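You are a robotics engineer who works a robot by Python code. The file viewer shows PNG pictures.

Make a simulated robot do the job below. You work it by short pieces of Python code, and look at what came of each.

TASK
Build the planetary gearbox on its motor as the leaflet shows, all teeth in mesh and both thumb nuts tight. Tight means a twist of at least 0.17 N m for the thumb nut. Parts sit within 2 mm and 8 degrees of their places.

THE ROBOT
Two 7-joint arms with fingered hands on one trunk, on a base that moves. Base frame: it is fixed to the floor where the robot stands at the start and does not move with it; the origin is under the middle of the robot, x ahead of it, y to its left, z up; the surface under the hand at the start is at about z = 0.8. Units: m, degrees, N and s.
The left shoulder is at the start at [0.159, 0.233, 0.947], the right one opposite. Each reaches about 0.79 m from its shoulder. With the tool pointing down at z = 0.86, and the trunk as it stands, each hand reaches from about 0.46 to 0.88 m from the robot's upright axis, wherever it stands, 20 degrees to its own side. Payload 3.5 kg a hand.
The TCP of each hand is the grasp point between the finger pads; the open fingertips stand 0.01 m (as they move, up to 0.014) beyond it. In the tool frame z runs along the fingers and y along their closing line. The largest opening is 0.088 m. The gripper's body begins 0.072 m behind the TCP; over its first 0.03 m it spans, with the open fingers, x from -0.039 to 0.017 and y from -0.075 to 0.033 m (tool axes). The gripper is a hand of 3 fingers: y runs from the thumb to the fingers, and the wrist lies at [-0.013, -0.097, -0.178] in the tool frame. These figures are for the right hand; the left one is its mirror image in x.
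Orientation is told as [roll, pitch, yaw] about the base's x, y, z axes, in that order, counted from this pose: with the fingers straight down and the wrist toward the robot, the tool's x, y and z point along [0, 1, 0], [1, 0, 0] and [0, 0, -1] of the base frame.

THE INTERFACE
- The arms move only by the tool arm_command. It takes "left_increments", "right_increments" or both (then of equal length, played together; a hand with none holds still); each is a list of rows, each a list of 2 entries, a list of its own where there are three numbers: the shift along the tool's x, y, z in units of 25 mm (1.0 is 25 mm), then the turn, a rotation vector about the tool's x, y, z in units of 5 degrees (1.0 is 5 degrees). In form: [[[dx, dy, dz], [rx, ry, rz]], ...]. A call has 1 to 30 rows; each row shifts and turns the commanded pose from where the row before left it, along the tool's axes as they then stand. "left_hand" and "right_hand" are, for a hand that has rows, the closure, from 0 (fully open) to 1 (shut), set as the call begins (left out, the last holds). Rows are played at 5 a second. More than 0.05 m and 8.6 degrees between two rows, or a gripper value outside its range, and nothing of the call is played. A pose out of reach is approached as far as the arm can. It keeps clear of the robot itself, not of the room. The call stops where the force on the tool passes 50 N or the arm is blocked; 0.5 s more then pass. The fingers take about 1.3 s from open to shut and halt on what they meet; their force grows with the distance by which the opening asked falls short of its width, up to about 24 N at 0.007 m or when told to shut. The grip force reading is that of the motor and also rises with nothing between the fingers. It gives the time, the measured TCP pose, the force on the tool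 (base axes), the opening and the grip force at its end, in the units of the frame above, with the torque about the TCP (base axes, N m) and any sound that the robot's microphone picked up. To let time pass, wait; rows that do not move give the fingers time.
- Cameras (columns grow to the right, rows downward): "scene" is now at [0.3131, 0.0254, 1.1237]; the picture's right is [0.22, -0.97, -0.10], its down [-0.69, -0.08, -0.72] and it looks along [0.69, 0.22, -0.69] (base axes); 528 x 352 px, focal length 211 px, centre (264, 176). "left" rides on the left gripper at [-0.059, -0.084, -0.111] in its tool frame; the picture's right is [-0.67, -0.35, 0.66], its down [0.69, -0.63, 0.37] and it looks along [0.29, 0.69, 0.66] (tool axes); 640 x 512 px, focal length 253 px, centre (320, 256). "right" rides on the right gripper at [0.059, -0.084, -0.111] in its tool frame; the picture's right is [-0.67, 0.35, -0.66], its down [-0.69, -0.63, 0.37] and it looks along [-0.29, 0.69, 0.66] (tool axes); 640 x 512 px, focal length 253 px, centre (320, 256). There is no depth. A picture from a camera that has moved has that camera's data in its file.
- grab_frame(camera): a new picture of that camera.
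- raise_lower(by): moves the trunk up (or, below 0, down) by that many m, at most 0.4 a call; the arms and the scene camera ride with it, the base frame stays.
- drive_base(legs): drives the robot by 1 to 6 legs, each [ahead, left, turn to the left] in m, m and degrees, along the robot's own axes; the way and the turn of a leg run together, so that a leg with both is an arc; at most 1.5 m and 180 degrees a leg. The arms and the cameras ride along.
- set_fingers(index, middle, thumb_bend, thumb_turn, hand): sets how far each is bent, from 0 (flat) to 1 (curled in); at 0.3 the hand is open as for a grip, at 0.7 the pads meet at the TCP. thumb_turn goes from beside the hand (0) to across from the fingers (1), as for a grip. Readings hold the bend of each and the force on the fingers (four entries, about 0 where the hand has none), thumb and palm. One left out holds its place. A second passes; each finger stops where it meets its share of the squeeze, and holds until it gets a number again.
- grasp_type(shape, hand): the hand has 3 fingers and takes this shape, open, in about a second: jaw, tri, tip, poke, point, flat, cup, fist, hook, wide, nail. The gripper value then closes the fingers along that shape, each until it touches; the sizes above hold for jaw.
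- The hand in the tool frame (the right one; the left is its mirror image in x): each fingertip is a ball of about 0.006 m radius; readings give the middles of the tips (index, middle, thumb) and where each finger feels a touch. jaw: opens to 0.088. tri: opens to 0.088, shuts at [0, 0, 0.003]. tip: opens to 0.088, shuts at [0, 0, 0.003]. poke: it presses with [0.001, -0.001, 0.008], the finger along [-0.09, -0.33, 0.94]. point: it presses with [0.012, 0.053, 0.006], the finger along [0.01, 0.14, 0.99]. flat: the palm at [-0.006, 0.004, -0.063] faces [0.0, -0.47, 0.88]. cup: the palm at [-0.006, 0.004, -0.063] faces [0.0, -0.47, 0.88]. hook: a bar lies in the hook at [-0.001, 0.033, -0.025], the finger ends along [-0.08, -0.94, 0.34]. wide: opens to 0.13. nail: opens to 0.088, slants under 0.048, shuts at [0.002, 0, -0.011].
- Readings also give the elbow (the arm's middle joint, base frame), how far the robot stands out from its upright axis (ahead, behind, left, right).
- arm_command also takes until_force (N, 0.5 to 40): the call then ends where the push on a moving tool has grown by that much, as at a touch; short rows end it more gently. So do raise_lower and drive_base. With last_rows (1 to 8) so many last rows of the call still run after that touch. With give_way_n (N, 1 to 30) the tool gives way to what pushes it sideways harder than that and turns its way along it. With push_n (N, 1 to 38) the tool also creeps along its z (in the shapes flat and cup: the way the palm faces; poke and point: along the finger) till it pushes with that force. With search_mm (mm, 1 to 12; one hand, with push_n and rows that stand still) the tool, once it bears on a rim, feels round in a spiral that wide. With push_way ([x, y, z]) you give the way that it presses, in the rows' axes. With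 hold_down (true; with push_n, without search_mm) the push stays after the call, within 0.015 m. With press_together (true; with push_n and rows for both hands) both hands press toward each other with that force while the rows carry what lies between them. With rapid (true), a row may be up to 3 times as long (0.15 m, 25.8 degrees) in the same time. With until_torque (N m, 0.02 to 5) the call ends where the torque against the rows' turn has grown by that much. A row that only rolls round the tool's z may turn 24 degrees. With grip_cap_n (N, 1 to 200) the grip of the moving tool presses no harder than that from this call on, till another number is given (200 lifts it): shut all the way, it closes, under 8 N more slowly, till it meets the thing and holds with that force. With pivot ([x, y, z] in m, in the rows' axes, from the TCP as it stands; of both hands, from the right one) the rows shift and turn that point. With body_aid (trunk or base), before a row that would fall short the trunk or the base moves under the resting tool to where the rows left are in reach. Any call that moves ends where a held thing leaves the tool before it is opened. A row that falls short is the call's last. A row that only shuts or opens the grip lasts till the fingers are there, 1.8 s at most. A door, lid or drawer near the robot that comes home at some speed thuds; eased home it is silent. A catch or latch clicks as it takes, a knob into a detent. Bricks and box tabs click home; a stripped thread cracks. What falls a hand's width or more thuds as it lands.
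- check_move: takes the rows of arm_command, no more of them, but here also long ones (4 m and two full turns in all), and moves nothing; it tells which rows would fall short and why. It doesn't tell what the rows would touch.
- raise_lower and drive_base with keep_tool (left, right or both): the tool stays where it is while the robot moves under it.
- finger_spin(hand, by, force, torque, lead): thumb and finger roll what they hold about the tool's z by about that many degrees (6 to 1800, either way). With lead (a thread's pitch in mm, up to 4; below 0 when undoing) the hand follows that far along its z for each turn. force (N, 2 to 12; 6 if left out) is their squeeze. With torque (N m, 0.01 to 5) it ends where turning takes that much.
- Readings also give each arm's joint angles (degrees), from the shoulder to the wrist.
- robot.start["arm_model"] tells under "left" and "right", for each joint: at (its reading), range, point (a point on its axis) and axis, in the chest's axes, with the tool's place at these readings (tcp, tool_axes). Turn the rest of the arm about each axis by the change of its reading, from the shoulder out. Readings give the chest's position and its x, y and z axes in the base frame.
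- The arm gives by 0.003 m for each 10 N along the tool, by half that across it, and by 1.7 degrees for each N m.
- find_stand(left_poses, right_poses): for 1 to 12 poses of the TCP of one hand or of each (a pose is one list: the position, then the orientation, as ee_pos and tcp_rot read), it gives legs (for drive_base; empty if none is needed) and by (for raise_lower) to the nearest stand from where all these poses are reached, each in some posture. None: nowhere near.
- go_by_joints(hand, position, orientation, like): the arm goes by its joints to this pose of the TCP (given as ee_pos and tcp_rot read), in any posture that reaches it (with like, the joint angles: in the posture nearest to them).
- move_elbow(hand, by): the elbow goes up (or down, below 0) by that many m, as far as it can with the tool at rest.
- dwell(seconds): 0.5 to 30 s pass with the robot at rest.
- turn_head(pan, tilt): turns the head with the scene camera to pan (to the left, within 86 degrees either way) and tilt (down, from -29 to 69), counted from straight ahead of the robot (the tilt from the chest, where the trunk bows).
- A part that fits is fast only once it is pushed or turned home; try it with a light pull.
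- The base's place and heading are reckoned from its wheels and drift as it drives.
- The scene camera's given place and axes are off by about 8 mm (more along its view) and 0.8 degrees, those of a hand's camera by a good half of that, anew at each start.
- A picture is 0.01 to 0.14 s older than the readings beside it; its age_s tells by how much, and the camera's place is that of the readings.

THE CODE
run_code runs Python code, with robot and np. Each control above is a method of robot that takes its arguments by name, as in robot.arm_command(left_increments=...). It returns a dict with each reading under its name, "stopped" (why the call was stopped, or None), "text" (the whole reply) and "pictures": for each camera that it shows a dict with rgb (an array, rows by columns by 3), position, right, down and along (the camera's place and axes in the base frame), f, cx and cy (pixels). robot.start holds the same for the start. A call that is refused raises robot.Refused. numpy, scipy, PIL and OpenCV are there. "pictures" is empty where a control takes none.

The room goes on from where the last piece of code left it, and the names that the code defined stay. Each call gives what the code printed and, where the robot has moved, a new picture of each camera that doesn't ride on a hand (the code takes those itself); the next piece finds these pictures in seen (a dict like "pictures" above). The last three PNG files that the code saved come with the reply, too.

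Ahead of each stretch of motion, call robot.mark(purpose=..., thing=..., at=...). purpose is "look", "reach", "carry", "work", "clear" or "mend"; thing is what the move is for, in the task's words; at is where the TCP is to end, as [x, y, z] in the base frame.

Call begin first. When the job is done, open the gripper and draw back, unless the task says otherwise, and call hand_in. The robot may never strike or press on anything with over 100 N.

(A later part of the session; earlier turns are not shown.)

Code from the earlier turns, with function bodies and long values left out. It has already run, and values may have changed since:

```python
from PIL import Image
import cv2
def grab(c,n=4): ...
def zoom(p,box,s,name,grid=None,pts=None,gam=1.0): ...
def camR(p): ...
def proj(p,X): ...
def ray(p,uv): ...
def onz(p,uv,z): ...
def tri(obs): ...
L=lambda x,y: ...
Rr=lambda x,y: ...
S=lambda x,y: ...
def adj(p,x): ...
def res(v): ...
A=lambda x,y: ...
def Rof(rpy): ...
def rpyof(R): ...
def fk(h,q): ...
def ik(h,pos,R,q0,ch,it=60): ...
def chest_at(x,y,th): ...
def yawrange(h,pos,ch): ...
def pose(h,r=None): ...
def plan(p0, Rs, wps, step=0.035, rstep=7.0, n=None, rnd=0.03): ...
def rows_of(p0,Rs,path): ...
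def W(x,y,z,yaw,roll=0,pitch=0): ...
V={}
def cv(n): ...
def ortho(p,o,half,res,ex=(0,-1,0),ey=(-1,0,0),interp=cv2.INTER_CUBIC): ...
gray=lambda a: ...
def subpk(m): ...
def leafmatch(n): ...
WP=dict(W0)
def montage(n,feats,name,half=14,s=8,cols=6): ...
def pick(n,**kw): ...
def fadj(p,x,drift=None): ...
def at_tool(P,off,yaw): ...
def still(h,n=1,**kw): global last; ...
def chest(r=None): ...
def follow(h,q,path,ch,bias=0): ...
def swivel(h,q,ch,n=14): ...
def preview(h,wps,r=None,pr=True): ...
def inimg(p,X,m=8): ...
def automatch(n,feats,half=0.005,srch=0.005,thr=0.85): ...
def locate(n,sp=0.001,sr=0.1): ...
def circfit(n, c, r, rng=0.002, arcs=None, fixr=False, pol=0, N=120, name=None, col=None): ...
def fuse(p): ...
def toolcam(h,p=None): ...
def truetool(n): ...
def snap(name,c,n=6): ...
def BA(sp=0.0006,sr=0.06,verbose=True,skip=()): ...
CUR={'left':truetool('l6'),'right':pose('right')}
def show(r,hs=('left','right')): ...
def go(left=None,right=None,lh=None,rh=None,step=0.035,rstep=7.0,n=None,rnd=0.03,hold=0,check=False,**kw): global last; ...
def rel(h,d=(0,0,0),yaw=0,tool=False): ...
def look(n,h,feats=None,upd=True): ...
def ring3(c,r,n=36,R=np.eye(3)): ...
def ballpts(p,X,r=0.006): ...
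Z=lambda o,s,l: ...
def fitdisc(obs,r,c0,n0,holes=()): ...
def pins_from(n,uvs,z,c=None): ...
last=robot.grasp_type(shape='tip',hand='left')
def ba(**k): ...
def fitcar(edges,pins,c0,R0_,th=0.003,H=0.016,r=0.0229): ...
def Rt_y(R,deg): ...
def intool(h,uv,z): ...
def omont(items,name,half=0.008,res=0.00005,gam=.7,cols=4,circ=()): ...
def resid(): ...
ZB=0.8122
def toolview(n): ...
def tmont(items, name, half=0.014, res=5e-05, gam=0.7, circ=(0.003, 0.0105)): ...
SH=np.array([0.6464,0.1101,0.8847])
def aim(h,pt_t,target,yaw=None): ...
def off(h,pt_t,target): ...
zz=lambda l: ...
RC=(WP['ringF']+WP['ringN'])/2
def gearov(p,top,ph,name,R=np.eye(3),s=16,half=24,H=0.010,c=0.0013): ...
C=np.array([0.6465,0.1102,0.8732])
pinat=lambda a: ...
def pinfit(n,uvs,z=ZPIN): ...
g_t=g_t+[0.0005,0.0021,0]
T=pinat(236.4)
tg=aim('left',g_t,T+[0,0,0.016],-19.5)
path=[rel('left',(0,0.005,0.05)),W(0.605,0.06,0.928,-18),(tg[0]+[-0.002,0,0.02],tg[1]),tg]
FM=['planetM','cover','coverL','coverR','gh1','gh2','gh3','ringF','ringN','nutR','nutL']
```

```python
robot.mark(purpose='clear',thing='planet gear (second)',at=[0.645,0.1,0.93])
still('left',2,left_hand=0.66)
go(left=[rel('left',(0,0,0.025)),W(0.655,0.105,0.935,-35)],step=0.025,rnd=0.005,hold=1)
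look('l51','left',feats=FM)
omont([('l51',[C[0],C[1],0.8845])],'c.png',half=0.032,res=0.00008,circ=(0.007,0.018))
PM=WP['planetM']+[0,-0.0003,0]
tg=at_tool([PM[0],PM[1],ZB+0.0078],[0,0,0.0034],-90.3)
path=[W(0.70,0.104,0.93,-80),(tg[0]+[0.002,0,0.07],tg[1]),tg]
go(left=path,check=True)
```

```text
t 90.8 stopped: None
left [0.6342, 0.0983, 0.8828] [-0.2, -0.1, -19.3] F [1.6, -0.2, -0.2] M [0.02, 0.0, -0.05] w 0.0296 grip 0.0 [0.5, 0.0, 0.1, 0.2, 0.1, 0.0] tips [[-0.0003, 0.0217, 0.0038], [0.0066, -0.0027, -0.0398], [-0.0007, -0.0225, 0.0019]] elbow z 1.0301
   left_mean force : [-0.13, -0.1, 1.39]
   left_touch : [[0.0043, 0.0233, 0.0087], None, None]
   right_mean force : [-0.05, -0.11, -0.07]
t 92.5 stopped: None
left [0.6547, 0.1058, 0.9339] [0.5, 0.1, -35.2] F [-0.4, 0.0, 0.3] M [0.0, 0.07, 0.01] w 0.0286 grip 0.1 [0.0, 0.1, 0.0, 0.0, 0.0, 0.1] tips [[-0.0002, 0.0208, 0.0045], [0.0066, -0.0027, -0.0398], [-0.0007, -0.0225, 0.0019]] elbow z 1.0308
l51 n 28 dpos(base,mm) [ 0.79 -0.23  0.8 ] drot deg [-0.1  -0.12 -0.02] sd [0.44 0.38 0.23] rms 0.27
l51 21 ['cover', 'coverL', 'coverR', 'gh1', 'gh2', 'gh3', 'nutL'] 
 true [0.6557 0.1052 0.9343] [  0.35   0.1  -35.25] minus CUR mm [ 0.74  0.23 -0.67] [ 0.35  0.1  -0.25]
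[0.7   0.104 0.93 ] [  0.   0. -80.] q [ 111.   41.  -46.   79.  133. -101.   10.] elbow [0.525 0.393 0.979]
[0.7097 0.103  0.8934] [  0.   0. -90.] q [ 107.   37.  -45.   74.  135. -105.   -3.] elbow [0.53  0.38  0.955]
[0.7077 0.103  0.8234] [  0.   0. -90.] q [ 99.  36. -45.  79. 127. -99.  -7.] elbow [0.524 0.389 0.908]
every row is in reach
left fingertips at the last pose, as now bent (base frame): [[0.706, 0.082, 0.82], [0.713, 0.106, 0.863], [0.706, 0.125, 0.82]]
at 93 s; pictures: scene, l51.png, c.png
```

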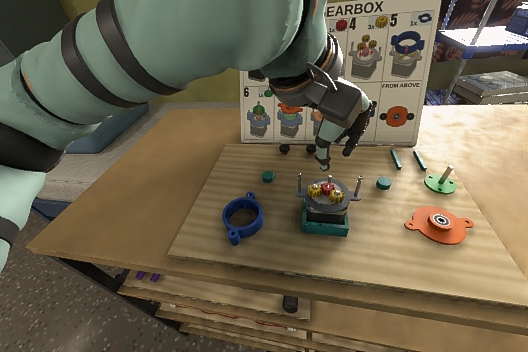

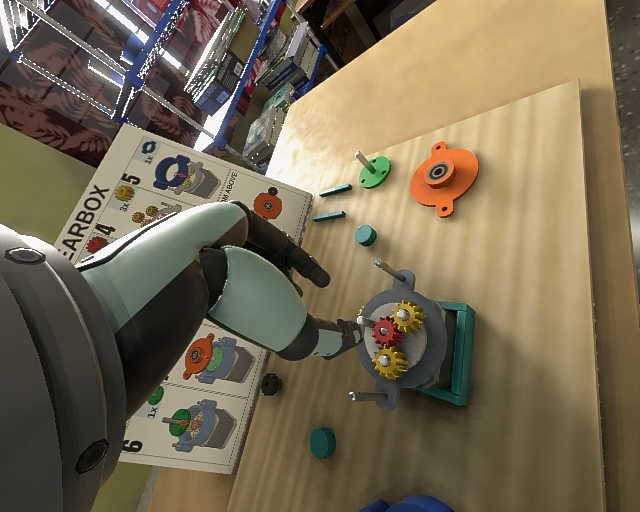

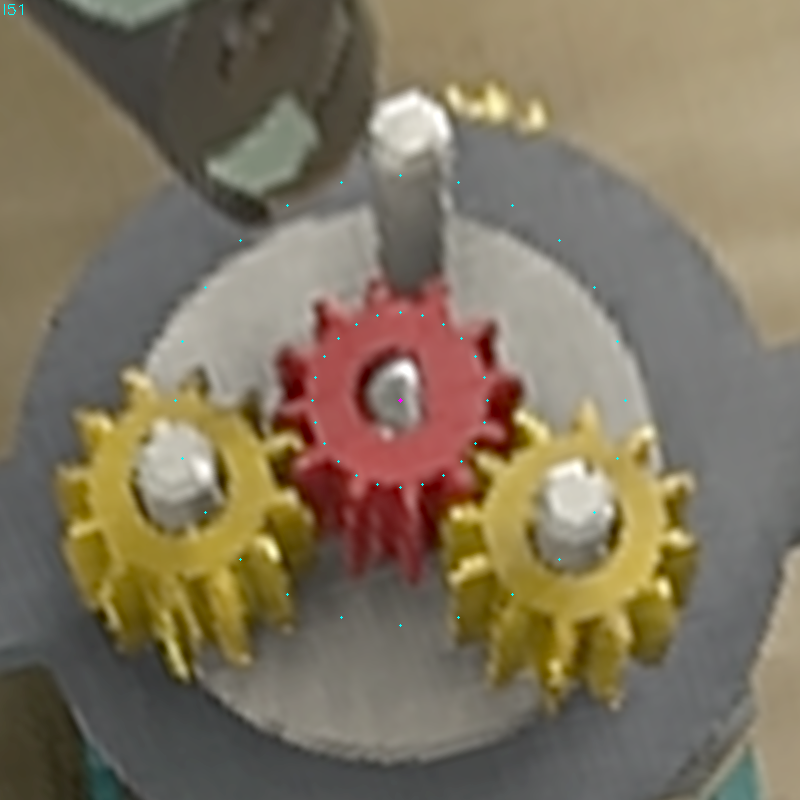

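```python
def unwrap(p,c,r,z0,z1,a0,a1,sa=8,sz=8000):
    th=np.radians(np.arange(a1,a0,-1/sa));z=np.arange(z1,z0,-1/sz)
    X=np.stack([c[0]+r*np.cos(th)[None]+0*z[:,None],c[1]+r*np.sin(th)[None]+0*z[:,None],z[:,None]+0*th[None]],-1)
    uv=(proj(p,X)-.5).astype(np.float32);return cv2.remap(p['rgb'],uv[...,0],uv[...,1],cv2.INTER_CUBIC)
T_=[]
for n in('l40','l41','l6','l14','l44','l2'):
    p=cv(n);c=circfit(n,[RC[0],RC[1],0.8335],0.034,arcs=[(20,110)],fixr=True)[0] if 0 else RC
    a=np.ascontiguousarray((255*(unwrap(p,RC,0.0257,0.811,0.829,-30,130)/255.)**.5).astype(np.uint8))
    for t in range(-30,131,10):
        x=int((130-t-2.24)*8);cv2.line(a,(x,0),(x,25),(255,255,0),1);cv2.putText(a,str(t),(x+2,12),0,0.35,(255,255,0),1);cv2.line(a,(x,a.shape[0]-12),(x,a.shape[0]),(255,255,0),1)
    cv2.putText(a,n,(2,40),0,0.5,(0,255,255),1);T_.append(a)
Image.fromarray(np.vstack(T_)).save('a.png')
omont([(n,RC) for n in('l40','l44')],'b.png',half=0.052,res=0.00014,circ=(0.029,0.034,0.041),gam=.55)
```

```text
at 93 s; pictures: a.png, b.png
```

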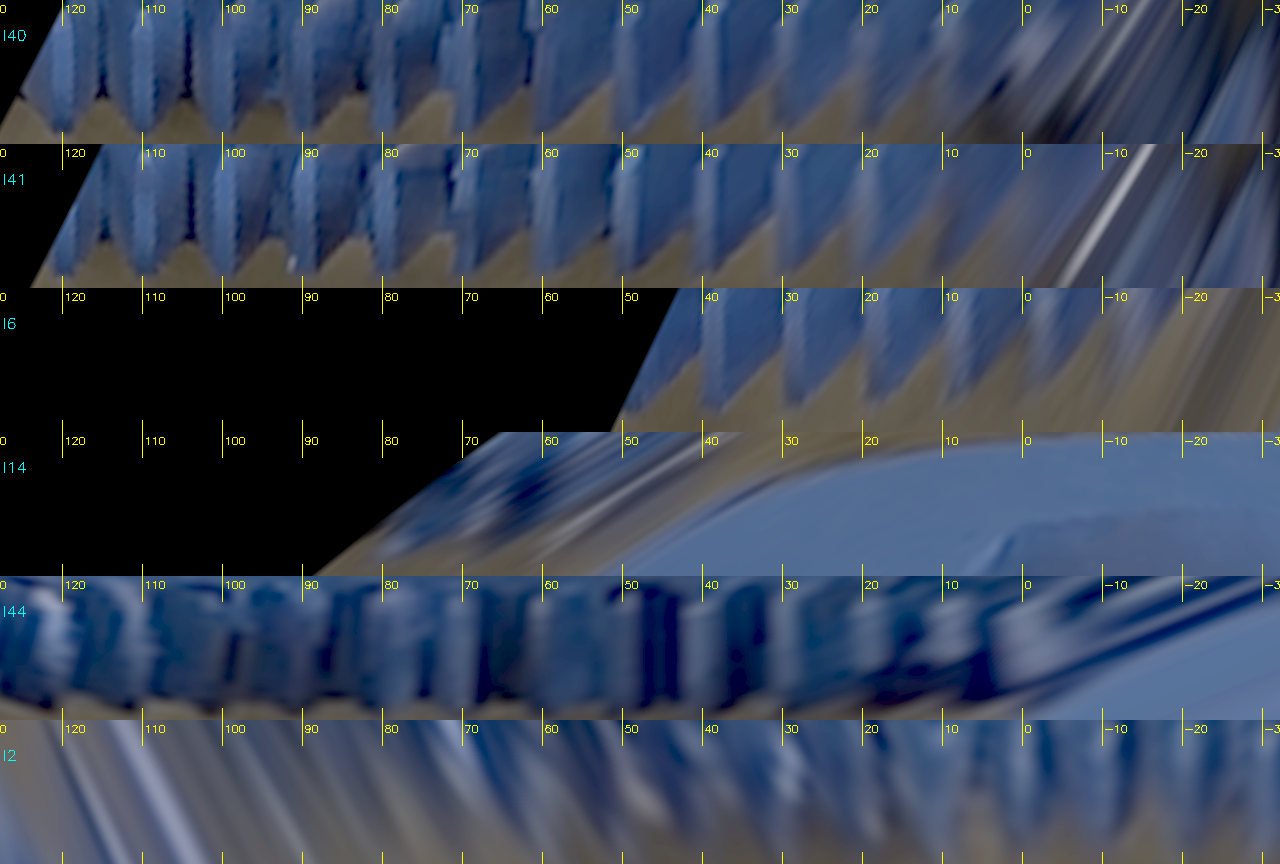

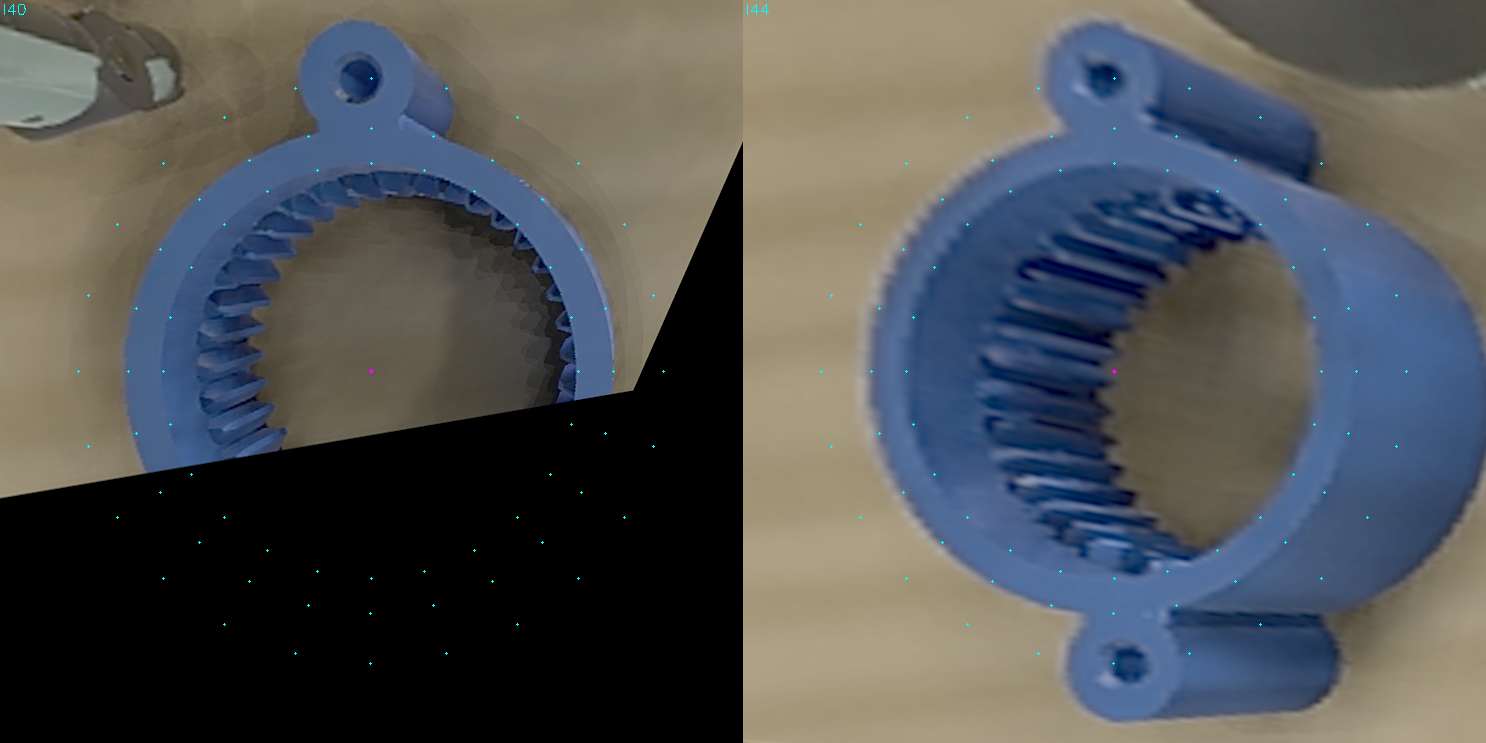

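```python
robot.mark(purpose='reach',thing='planet gear (behind the motor)',at=list(tg[0]))
go(left=[W(0.70,0.104,0.93,-80),(tg[0]+[0.002,0,0.075],tg[1])],lh=0.57,rnd=0.015,hold=1)
look('l52','left',feats=['planetM','cover','coverL','coverR','gh1','gh2','gh3','nutL','nutR','puck'])
zoom(V['l52'],(330,220,560,450),4,'a.png',20,gam=.7,pts=proj(cv('l52'),[PM,SH,WP['studL_top'],WP['studR_top']]))
```

```text
t 95.1 stopped: None
left [0.7084, 0.1025, 0.8984] [-0.5, 0.1, -90.3] F [0.4, -0.6, -0.3] M [-0.02, 0.02, -0.03] w 0.0351 grip 0.1 [0.1, 0.0, 0.0, 0.1, 0.0, 0.0] tips [[-0.0003, 0.025, 0.0047], [0.0066, -0.0027, -0.0398], [-0.0001, -0.0263, 0.0033]] elbow z 0.9565
l52 n 11 dpos(base,mm) [ 1.1   0.79 -0.06] drot deg [-0.03 -0.01  0.04] sd [0.32 0.34 0.23] rms 0.47
l52 6 ['planetM', 'cover', 'coverL', 'coverR', 'nutR'] 
 true [0.7095 0.1033 0.8985] [ -0.38  -0.02 -90.33] minus CUR mm [-0.13  0.25  0.05] [-0.38 -0.02 -0.03]
at 95 s; pictures: scene, l52.png, a.png
```

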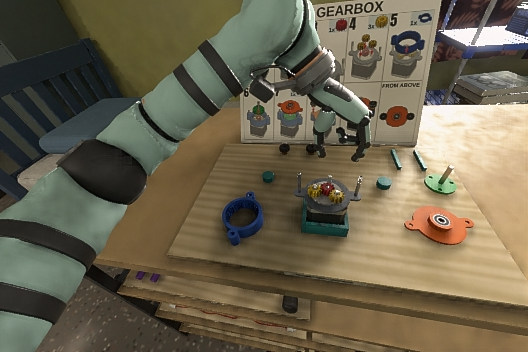

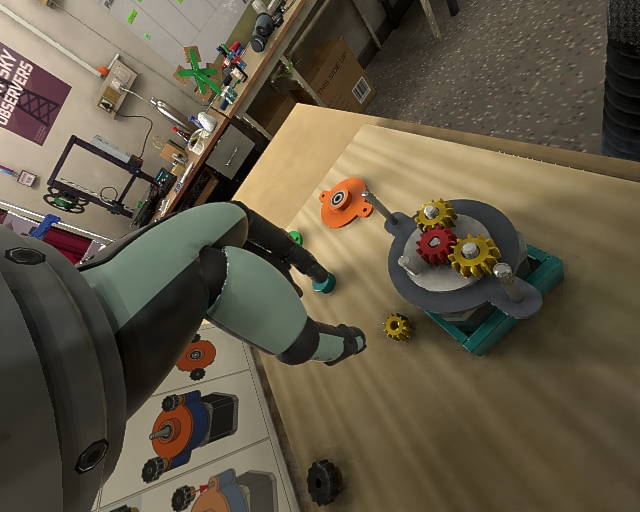

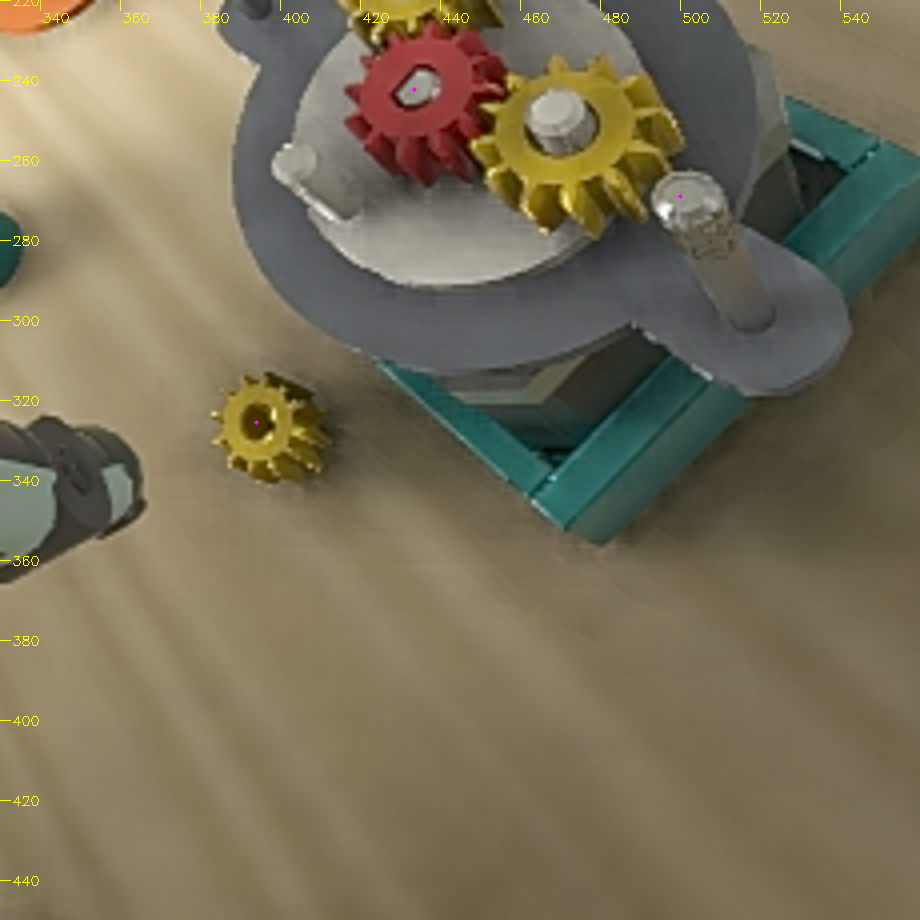

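```python
omont([('l52',[C[0],C[1],0.8845])],'c.png',half=0.032,res=0.00008,circ=(0.007,0.018))
go(left=[(tg[0]+[0.001,0,0.03],tg[1]),tg],step=0.025,rnd=0.01,hold=2)
look('l53','left',feats=['cover','coverL','coverR','gh1','gh2','gh3','nutL','nutR','puck'])
omont([('l53',PM)],'a.png',half=0.014,res=0.00004,circ=(0.0033,0.007,0.0105))
pt,Rt=CUR['left'];print(Rt.T@(PM-pt))
```

```text
t 96.5 stopped: None
left [0.7057, 0.103, 0.8242] [0.2, -0.1, -90.3] F [0.2, -0.8, -0.7] M [-0.01, 0.04, -0.01] w 0.0351 grip 0.1 [0.0, 0.0, 0.0, 0.0, 0.0, 0.0] tips [[-0.0003, 0.025, 0.0047], [0.0066, -0.0027, -0.0398], [-0.0001, -0.0263, 0.0033]] elbow z 0.9096
   left_mean force : [0.45, -0.1, -0.2]
   right_mean force : [0.2, -0.32, -0.3]
l53 n 2 dpos(base,mm) [ 0.68  0.16 -0.08] drot deg [ 0.01 -0.01  0.03] sd [0.37 0.46 0.6 ] rms 0.27
l53 0 ['cover', 'coverR'] 
 true [0.7072 0.1033 0.8241] [  0.26  -0.18 -90.13] minus CUR mm [-0.43  0.26  0.68] [ 0.26 -0.18  0.17]
[0.0004 0.0003 0.002 ]
at 97 s; pictures: scene, c.png, l53.png, a.png
```

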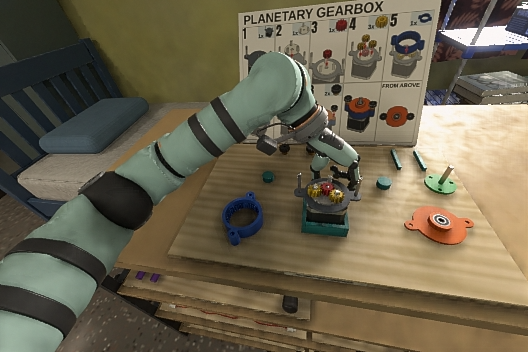

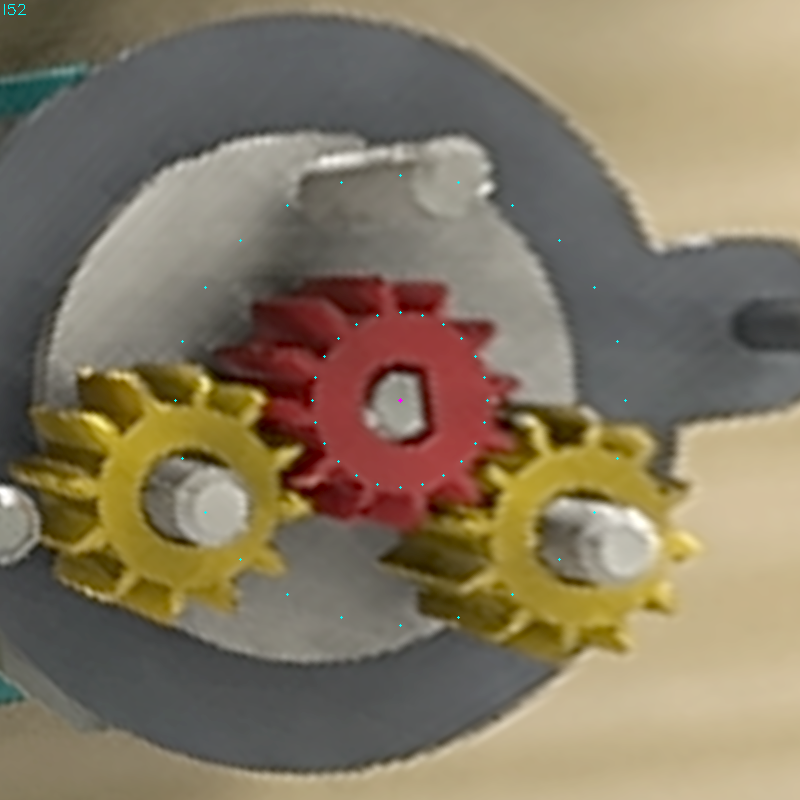

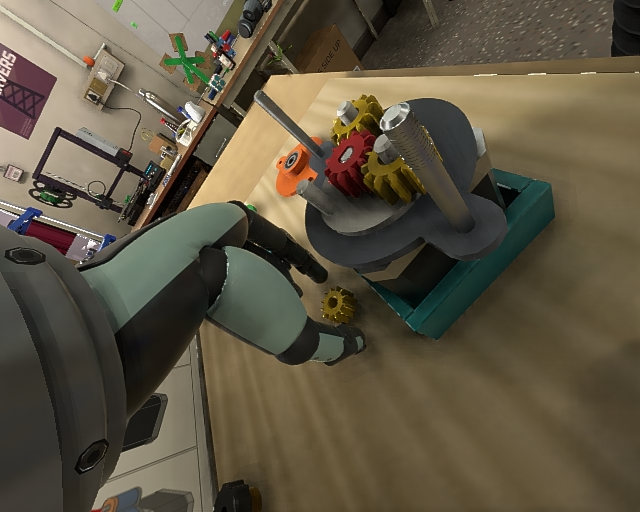

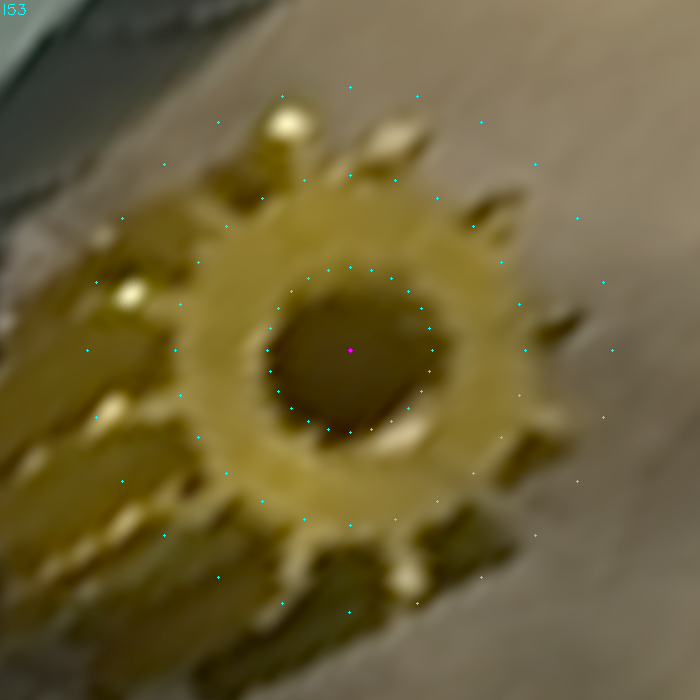

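```python
def oX(o,half,res,q): return np.array([o[0]+half-q[1]*res,o[1]+half-q[0]*res,o[2]])
o=[C[0],C[1],0.8845];G={}
for k,a,b in(('sun',(397,397),(402,406)),('P1',(180,488),(188,497)),('P2',(573,528),(583,537)),('pin1',(174,462),(215,507)),('pin2',(578,498),(626,547)),('pin3',(410,122),(455,178))):
    G[k]=tri([(cv(n),proj(cv(n),oX(o,0.032,0.00008,q))) for n,q in(('l51',a),('l52',b))]);print(k,G[k])
cc=(G['pin1']+G['pin2']+G['pin3'])/3;print(cc,[np.degrees(np.arctan2(*(G[k]-cc)[1::-1])).round(1) for k in('pin1','pin2','pin3')],[np.linalg.norm((G[k]-cc)[:2]).round(4) for k in('pin1','pin2','pin3')])
go(left=[rel('left',(0.0001,0.0005,0.001),tool=True)],n=1,hold=6,lh=1.0,grip_cap_n=6)
look('l54','left',feats=['cover','coverL','coverR','nutR'])
pt,Rt=CUR['left'];g_t=Rt.T@(PM-pt);print(g_t)
tmont([('l54',g_t)],'a.png',res=0.00004,circ=(0.0033,0.007,0.0105))
zoom(V['l54'],(290,80,460,250),6,'b.png',10,gam=.7,pts=proj(cv('l54'),[G[k] for k in G]+[WP['studL_top'],WP['studR_top']]))
```

```text
sun [0.6461 0.1105 0.8854]
P1 [0.6389 0.1277 0.8856]
P2 [0.6357 0.0964 0.8856]
pin1 [0.6387 0.1276 0.8897]
pin2 [0.6357 0.0964 0.8901]
pin3 [0.664  0.1095 0.8906]
[0.6461 0.1112 0.8902] [np.float64(114.4), np.float64(-125.2), np.float64(-5.3)] [np.float64(0.018), np.float64(0.0181), np.float64(0.018)]
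t 98.1 stopped: None
left [0.7071, 0.1009, 0.8231] [0.2, -0.1, -90.3] F [0.3, 0.1, 0.4] M [0.0, -0.02, -0.04] w 0.0109 grip 6.3 [7.1, 0.0, 0.1, 0.0, 6.7, 0.1] tips [[0.0003, 0.0105, 0.0034], [0.0068, -0.0032, -0.0454], [0.0001, -0.016, 0.0026]] elbow z 0.9075
   left_mean force : [0.18, 0.06, -0.01]
   left_touch : [[-0.0003, 0.0077, 0.0038], None, [0.0005, -0.0125, 0.0036]]
   right_mean force : [-0.04, 0.03, 0.14]
l54 n 2 dpos(base,mm) [ 0.84  0.44 -0.39] drot deg [ 0.02 -0.01  0.03] sd [0.34 0.5  0.63] rms 0.21
l54 0 ['cover', 'coverR'] 
 true [0.7079 0.1016 0.8224] [  0.16  -0.12 -90.2 ] minus CUR mm [ 0.55 -1.18 -0.65] [-0.1   0.06 -0.07]
[-0.0002 -0.0014  0.0003]
at 98 s; pictures: scene, l54.png, a.png, b.png
```

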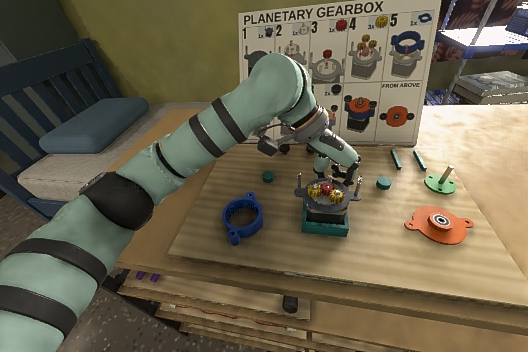

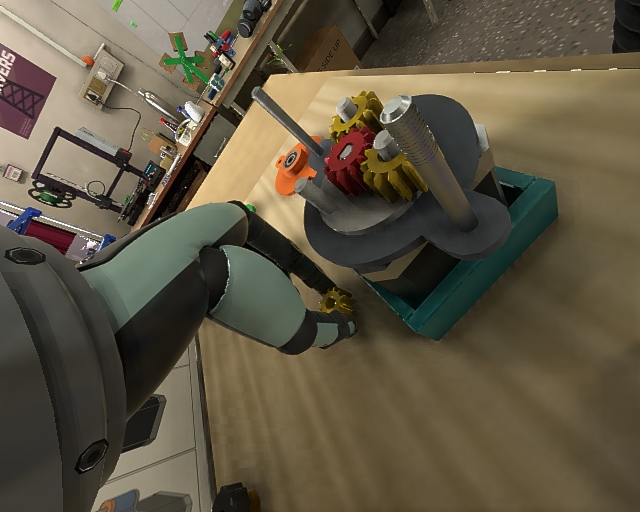

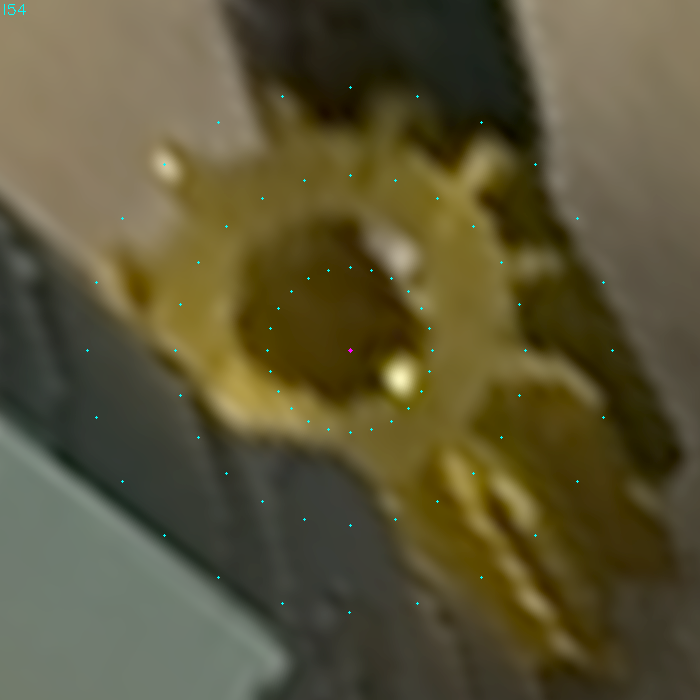

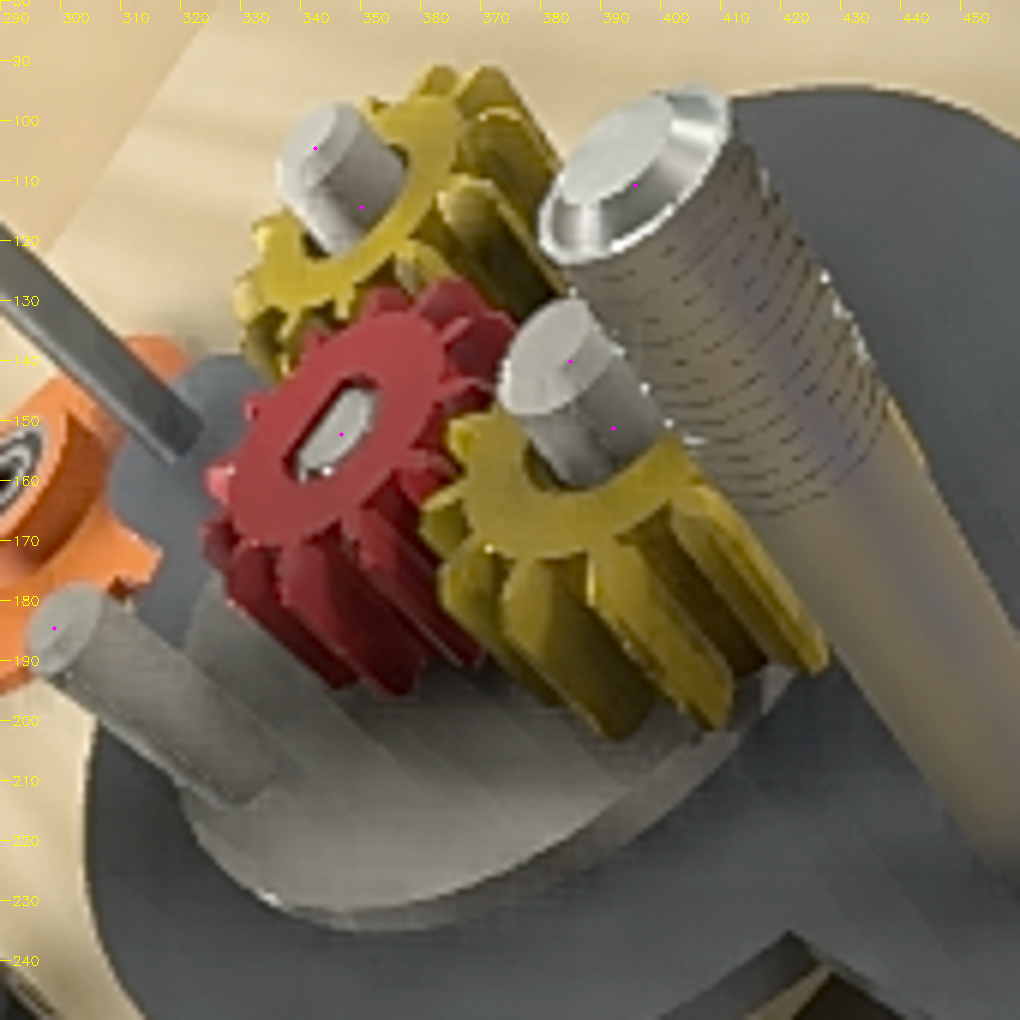

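```python
g_t=np.array([0.0006,0.0005,0.0007])
T=np.array([0.664,0.1094,0.8903]);tg=aim('left',g_t,T+[0,0,0.016],-83)
robot.mark(purpose='carry',thing='planet gear (third)',at=list(tg[0]-[0,0,0.021]))
path=[rel('left',(0.002,0,0.06)),W(0.70,0.105,0.922,-87),(tg[0]+[0.004,0,0.012],tg[1]),tg]
go(left=path,step=0.03,rnd=0.012,hold=2)
look('l55','left',feats=['cover','coverL','coverR','nutR','nutL','gh1','gh2','gh3','puck','ringF']);off('left',g_t,T)
tmont([('l54',g_t),('l55',g_t)],'a.png',circ=(0.0033,0.007,0.0105))
zoom(V['l55'],(300,210,470,360),6,'b.png',10,gam=.7,pts=proj(cv('l55'),[G[k] for k in G]+[WP['studL_top'],WP['studR_top'],T-[0,0,0.0155]]))
```

```text
t 100.2 stopped: None
left [0.662, 0.1099, 0.9074] [-0.1, 0.1, -82.8] F [-0.5, 0.9, 0.2] M [0.03, -0.01, 0.02] w 0.0108 grip 6.2 [7.1, 0.0, 0.0, 0.0, 6.7, 0.0] tips [[0.0003, 0.0105, 0.0034], [0.007, -0.0012, -0.0497], [0.0001, -0.016, 0.0026]] elbow z 0.9599
   left_mean force : [0.08, 0.38, -0.11]
   left_touch : [[0.0, 0.0082, 0.0035], None, [-0.0004, -0.012, 0.0033]]
   right_mean force : [-0.37, -0.34, 0.01]
l55 n 10 dpos(base,mm) [0.97 0.03 0.24] drot deg [-0.02 -0.03  0.03] sd [0.4  0.37 0.28] rms 0.33
l55 6 ['cover', 'coverL', 'coverR', 'nutR'] 
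 true [0.6631 0.1104 0.9069] [ -0.15   0.06 -82.87] minus CUR mm [-0.28  0.55 -0.08] [-0.15  0.06  0.13]
offset mm [-0.28  0.55 15.92]
at 100 s; pictures: scene, l55.png, a.png, b.png
```

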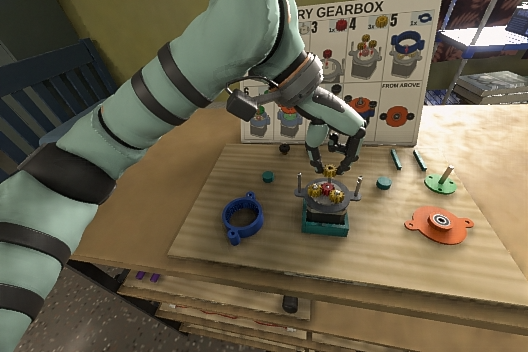

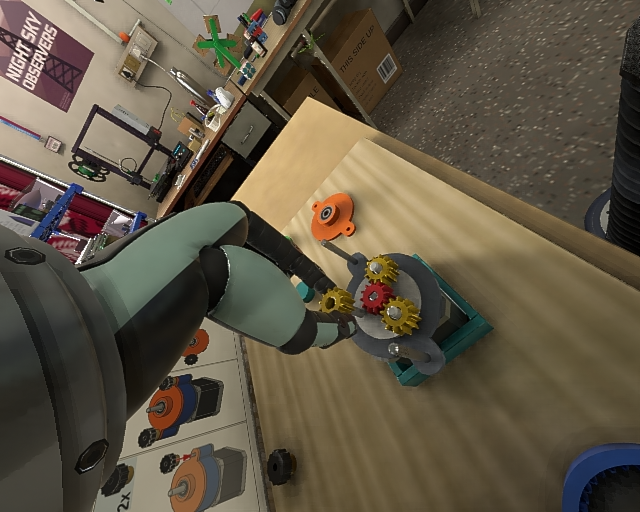

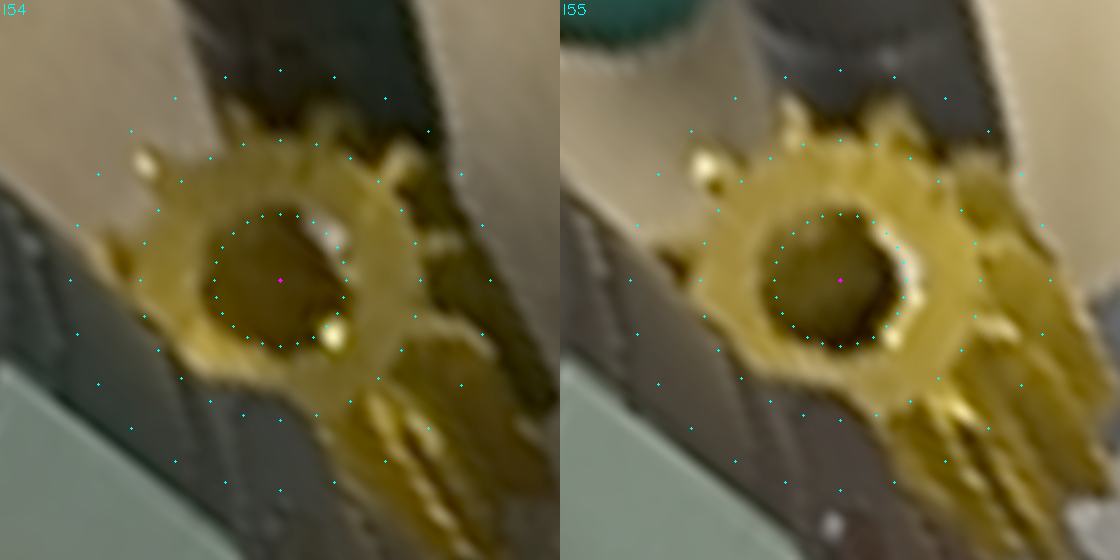

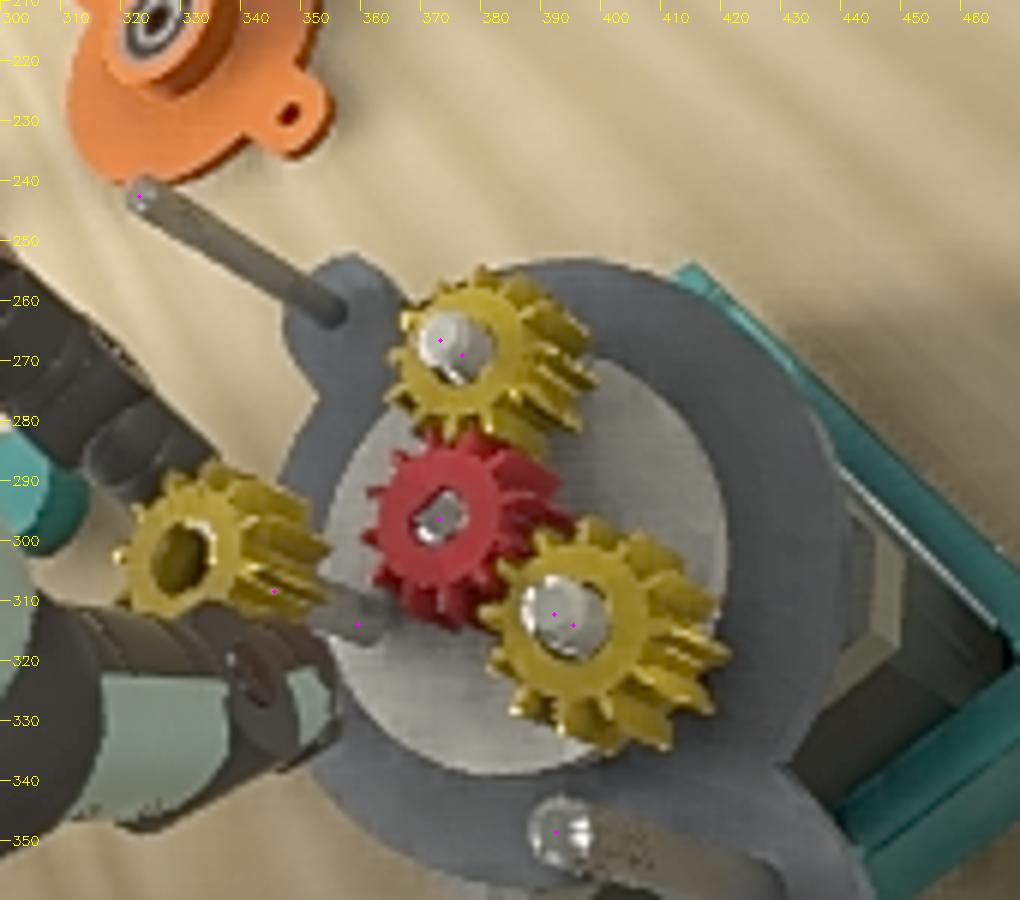

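```python
go(left=[rel('left',(0.0003,-0.0005,-0.003)),rel('left',(0.0003,-0.0005,-0.022))],n=9,rnd=0.0005,until_force=3.0)
look('l56','left',feats=['cover','coverL','coverR','nutR','nutL','gh1','gh2','gh3','puck','ringF']);off('left',g_t,T)
zoom(V['l56'],(290,200,460,350),6,'b.png',10,gam=.7)
```

```text
t 102.1 stopped: stopped in row 7 (left hand): the force on the tool changed by as much as was asked; the commanded pose now lies on the row's line, as far along as the tool got
left [0.6634, 0.1094, 0.8951] [-0.1, 0.2, -82.8] F [1.1, 0.5, 0.0] M [-0.03, -0.03, 0.01] w 0.0062 grip 5.1 [8.4, 0.0, 0.0, 0.0, 8.2, 0.1] tips [[-0.0008, 0.0058, 0.0027], [0.0064, -0.0019, -0.0476], [0.0004, -0.0113, 0.0016]] elbow z 0.9497
   left_touch : [[-0.0007, 0.0059, 0.0029], None, [0.0002, -0.0105, 0.0015]]
   stopped in row 7 (left hand) : the force on the tool changed by as much as was asked; the commanded pose now lies on the row's line, as far along as the tool got
 CUR from reading left
l56 n 9 dpos(base,mm) [ 0.63  0.5  -0.17] drot deg [-0.04  0.01  0.09] sd [0.36 0.42 0.28] rms 1.15
l56 5 ['cover', 'coverL', 'coverR', 'nutR'] 
 true [0.6637 0.11   0.8951] [ -0.14   0.01 -82.97] minus CUR mm [0.28 0.62 0.02] [-0.04 -0.19 -0.17]
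offset mm [0.33 0.2  4.11]
at 102 s; pictures: scene, l56.png, b.png
```

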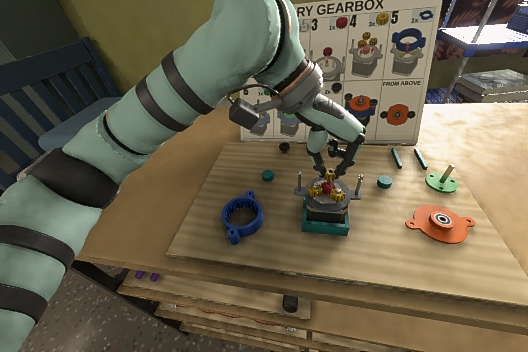

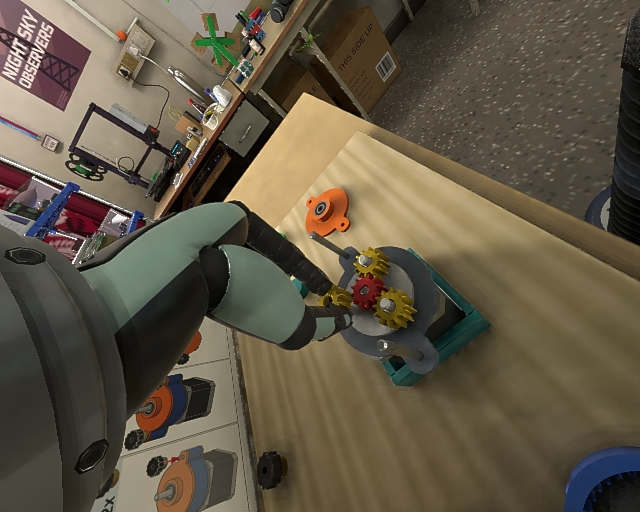

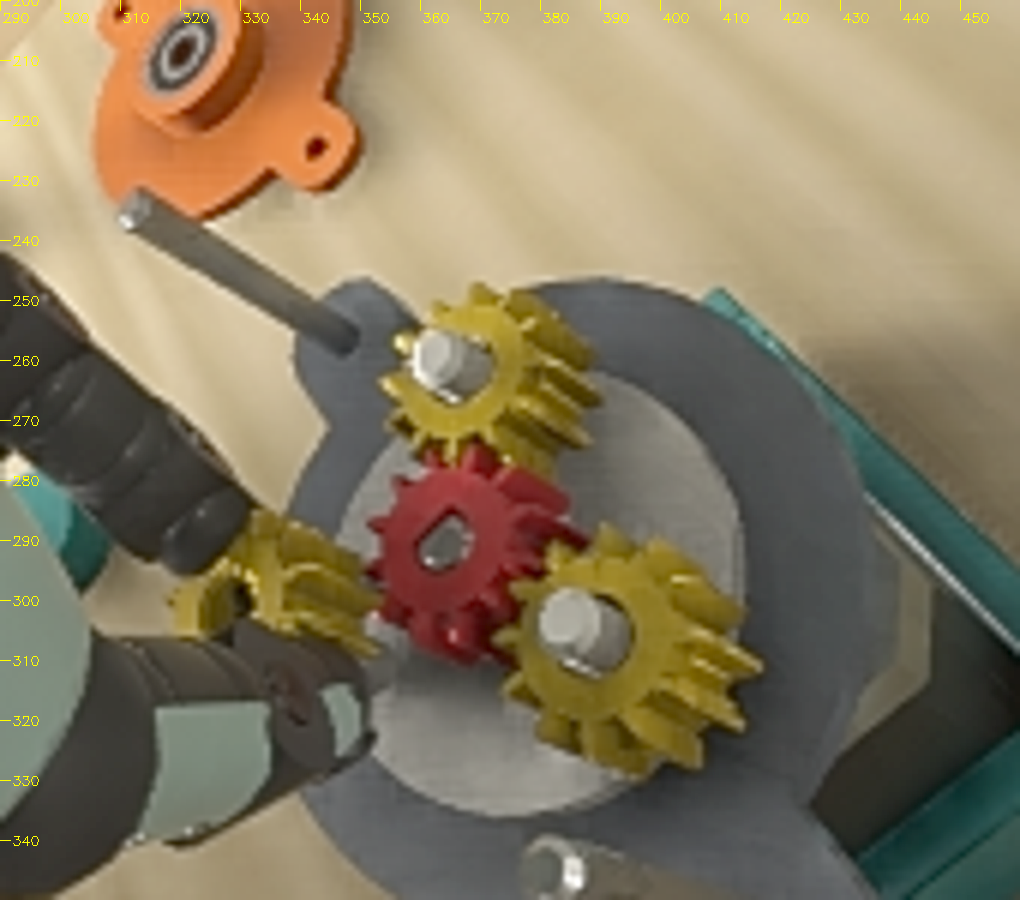

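```python
tmont([('l55',g_t),('l56',g_t)],'a.png',half=0.02,res=0.00006,circ=(0.0033,0.007,0.0105),gam=.55)
zoom(V['l56'],(300,265,380,330),14,'b.png',10,gam=.55)
snap('s56','scene',10);zoom(V['s56'],(295,150,365,210),14,'c.png',10,gam=.7)
print(last['text'])
```

```text
time_s: 102.1
left_ee_pos: [0.6634, 0.1094, 0.8951]
left_tcp_rot: [-0.1, 0.2, -82.8]
left_ft_force: [1.1, 0.5, 0.0]
left_moment: [-0.03, -0.03, 0.01]
left_width: 0.0062
left_finger_force: 5.1
left_shape: tip
left_bend: [0.69, 1.0, 0.65, 1.0]
left_finger forces: [8.4, 0.0, 0.0, 0.0, 8.2, 0.1]
left_fingertips: [[-0.0008, 0.0058, 0.0027], [0.0064, -0.0019, -0.0476], [0.0004, -0.0113, 0.0016]]
left_touch: [[-0.0007, 0.0059, 0.0029], -, [0.0002, -0.0105, 0.0015]]
left_joint angles: [104.5, 45.1, -44.5, 92.9, 130.9, -97.9, 11.9]
left_elbow: [0.5142, 0.4234, 0.9497]
right_ee_pos: [0.6212, -0.165, 1.0901]
right_tcp_rot: [0.0, -0.1, 9.5]
right_ft_force: [0.2, 0.4, 0.2]
right_moment: [-0.03, 0.02, -0.01]
right_width: 0.0876
right_finger_force: 0.0
right_shape: jaw
right_bend: [0.3, 0.3, 0.3, 0.97]
right_finger forces: [0.1, 0.0, 0.0, 0.0, 0.1, 0.0]
right_fingertips: [[0.0046, 0.0489, 0.0025], [-0.0094, 0.0495, 0.0027], [0.0002, -0.0502, 0.0008]]
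right_joint angles: [169.8, 95.4, -94.0, 109.5, -113.7, 117.0, -173.2]
right_elbow: [0.4004, -0.4002, 1.1134]
left joints allow a turn about the tool's z of: [40.0, -160.0]
trunk travel left (down, up): [-0.052, 0.403]
robot x, y, heading: [0.1104, 0.0456, 6.8]
stands out: [0.621, 0.255, 0.396, 0.548]
chest position: [0.2102, 0.0576, 0.9485]
chest axes: [[0.902, 0.1077, -0.4181], [-0.1182, 0.993, 0.0008], [0.4152, 0.0487, 0.9084]]
head pan, tilt: [13.7, 19.9]
stops so far: 1
stopped in row 7 (left hand): the force on the tool changed by as much as was asked; the commanded pose now lies on the row's line, as far along as the tool got
at 102 s; pictures: b.png, s56.png, c.png
```

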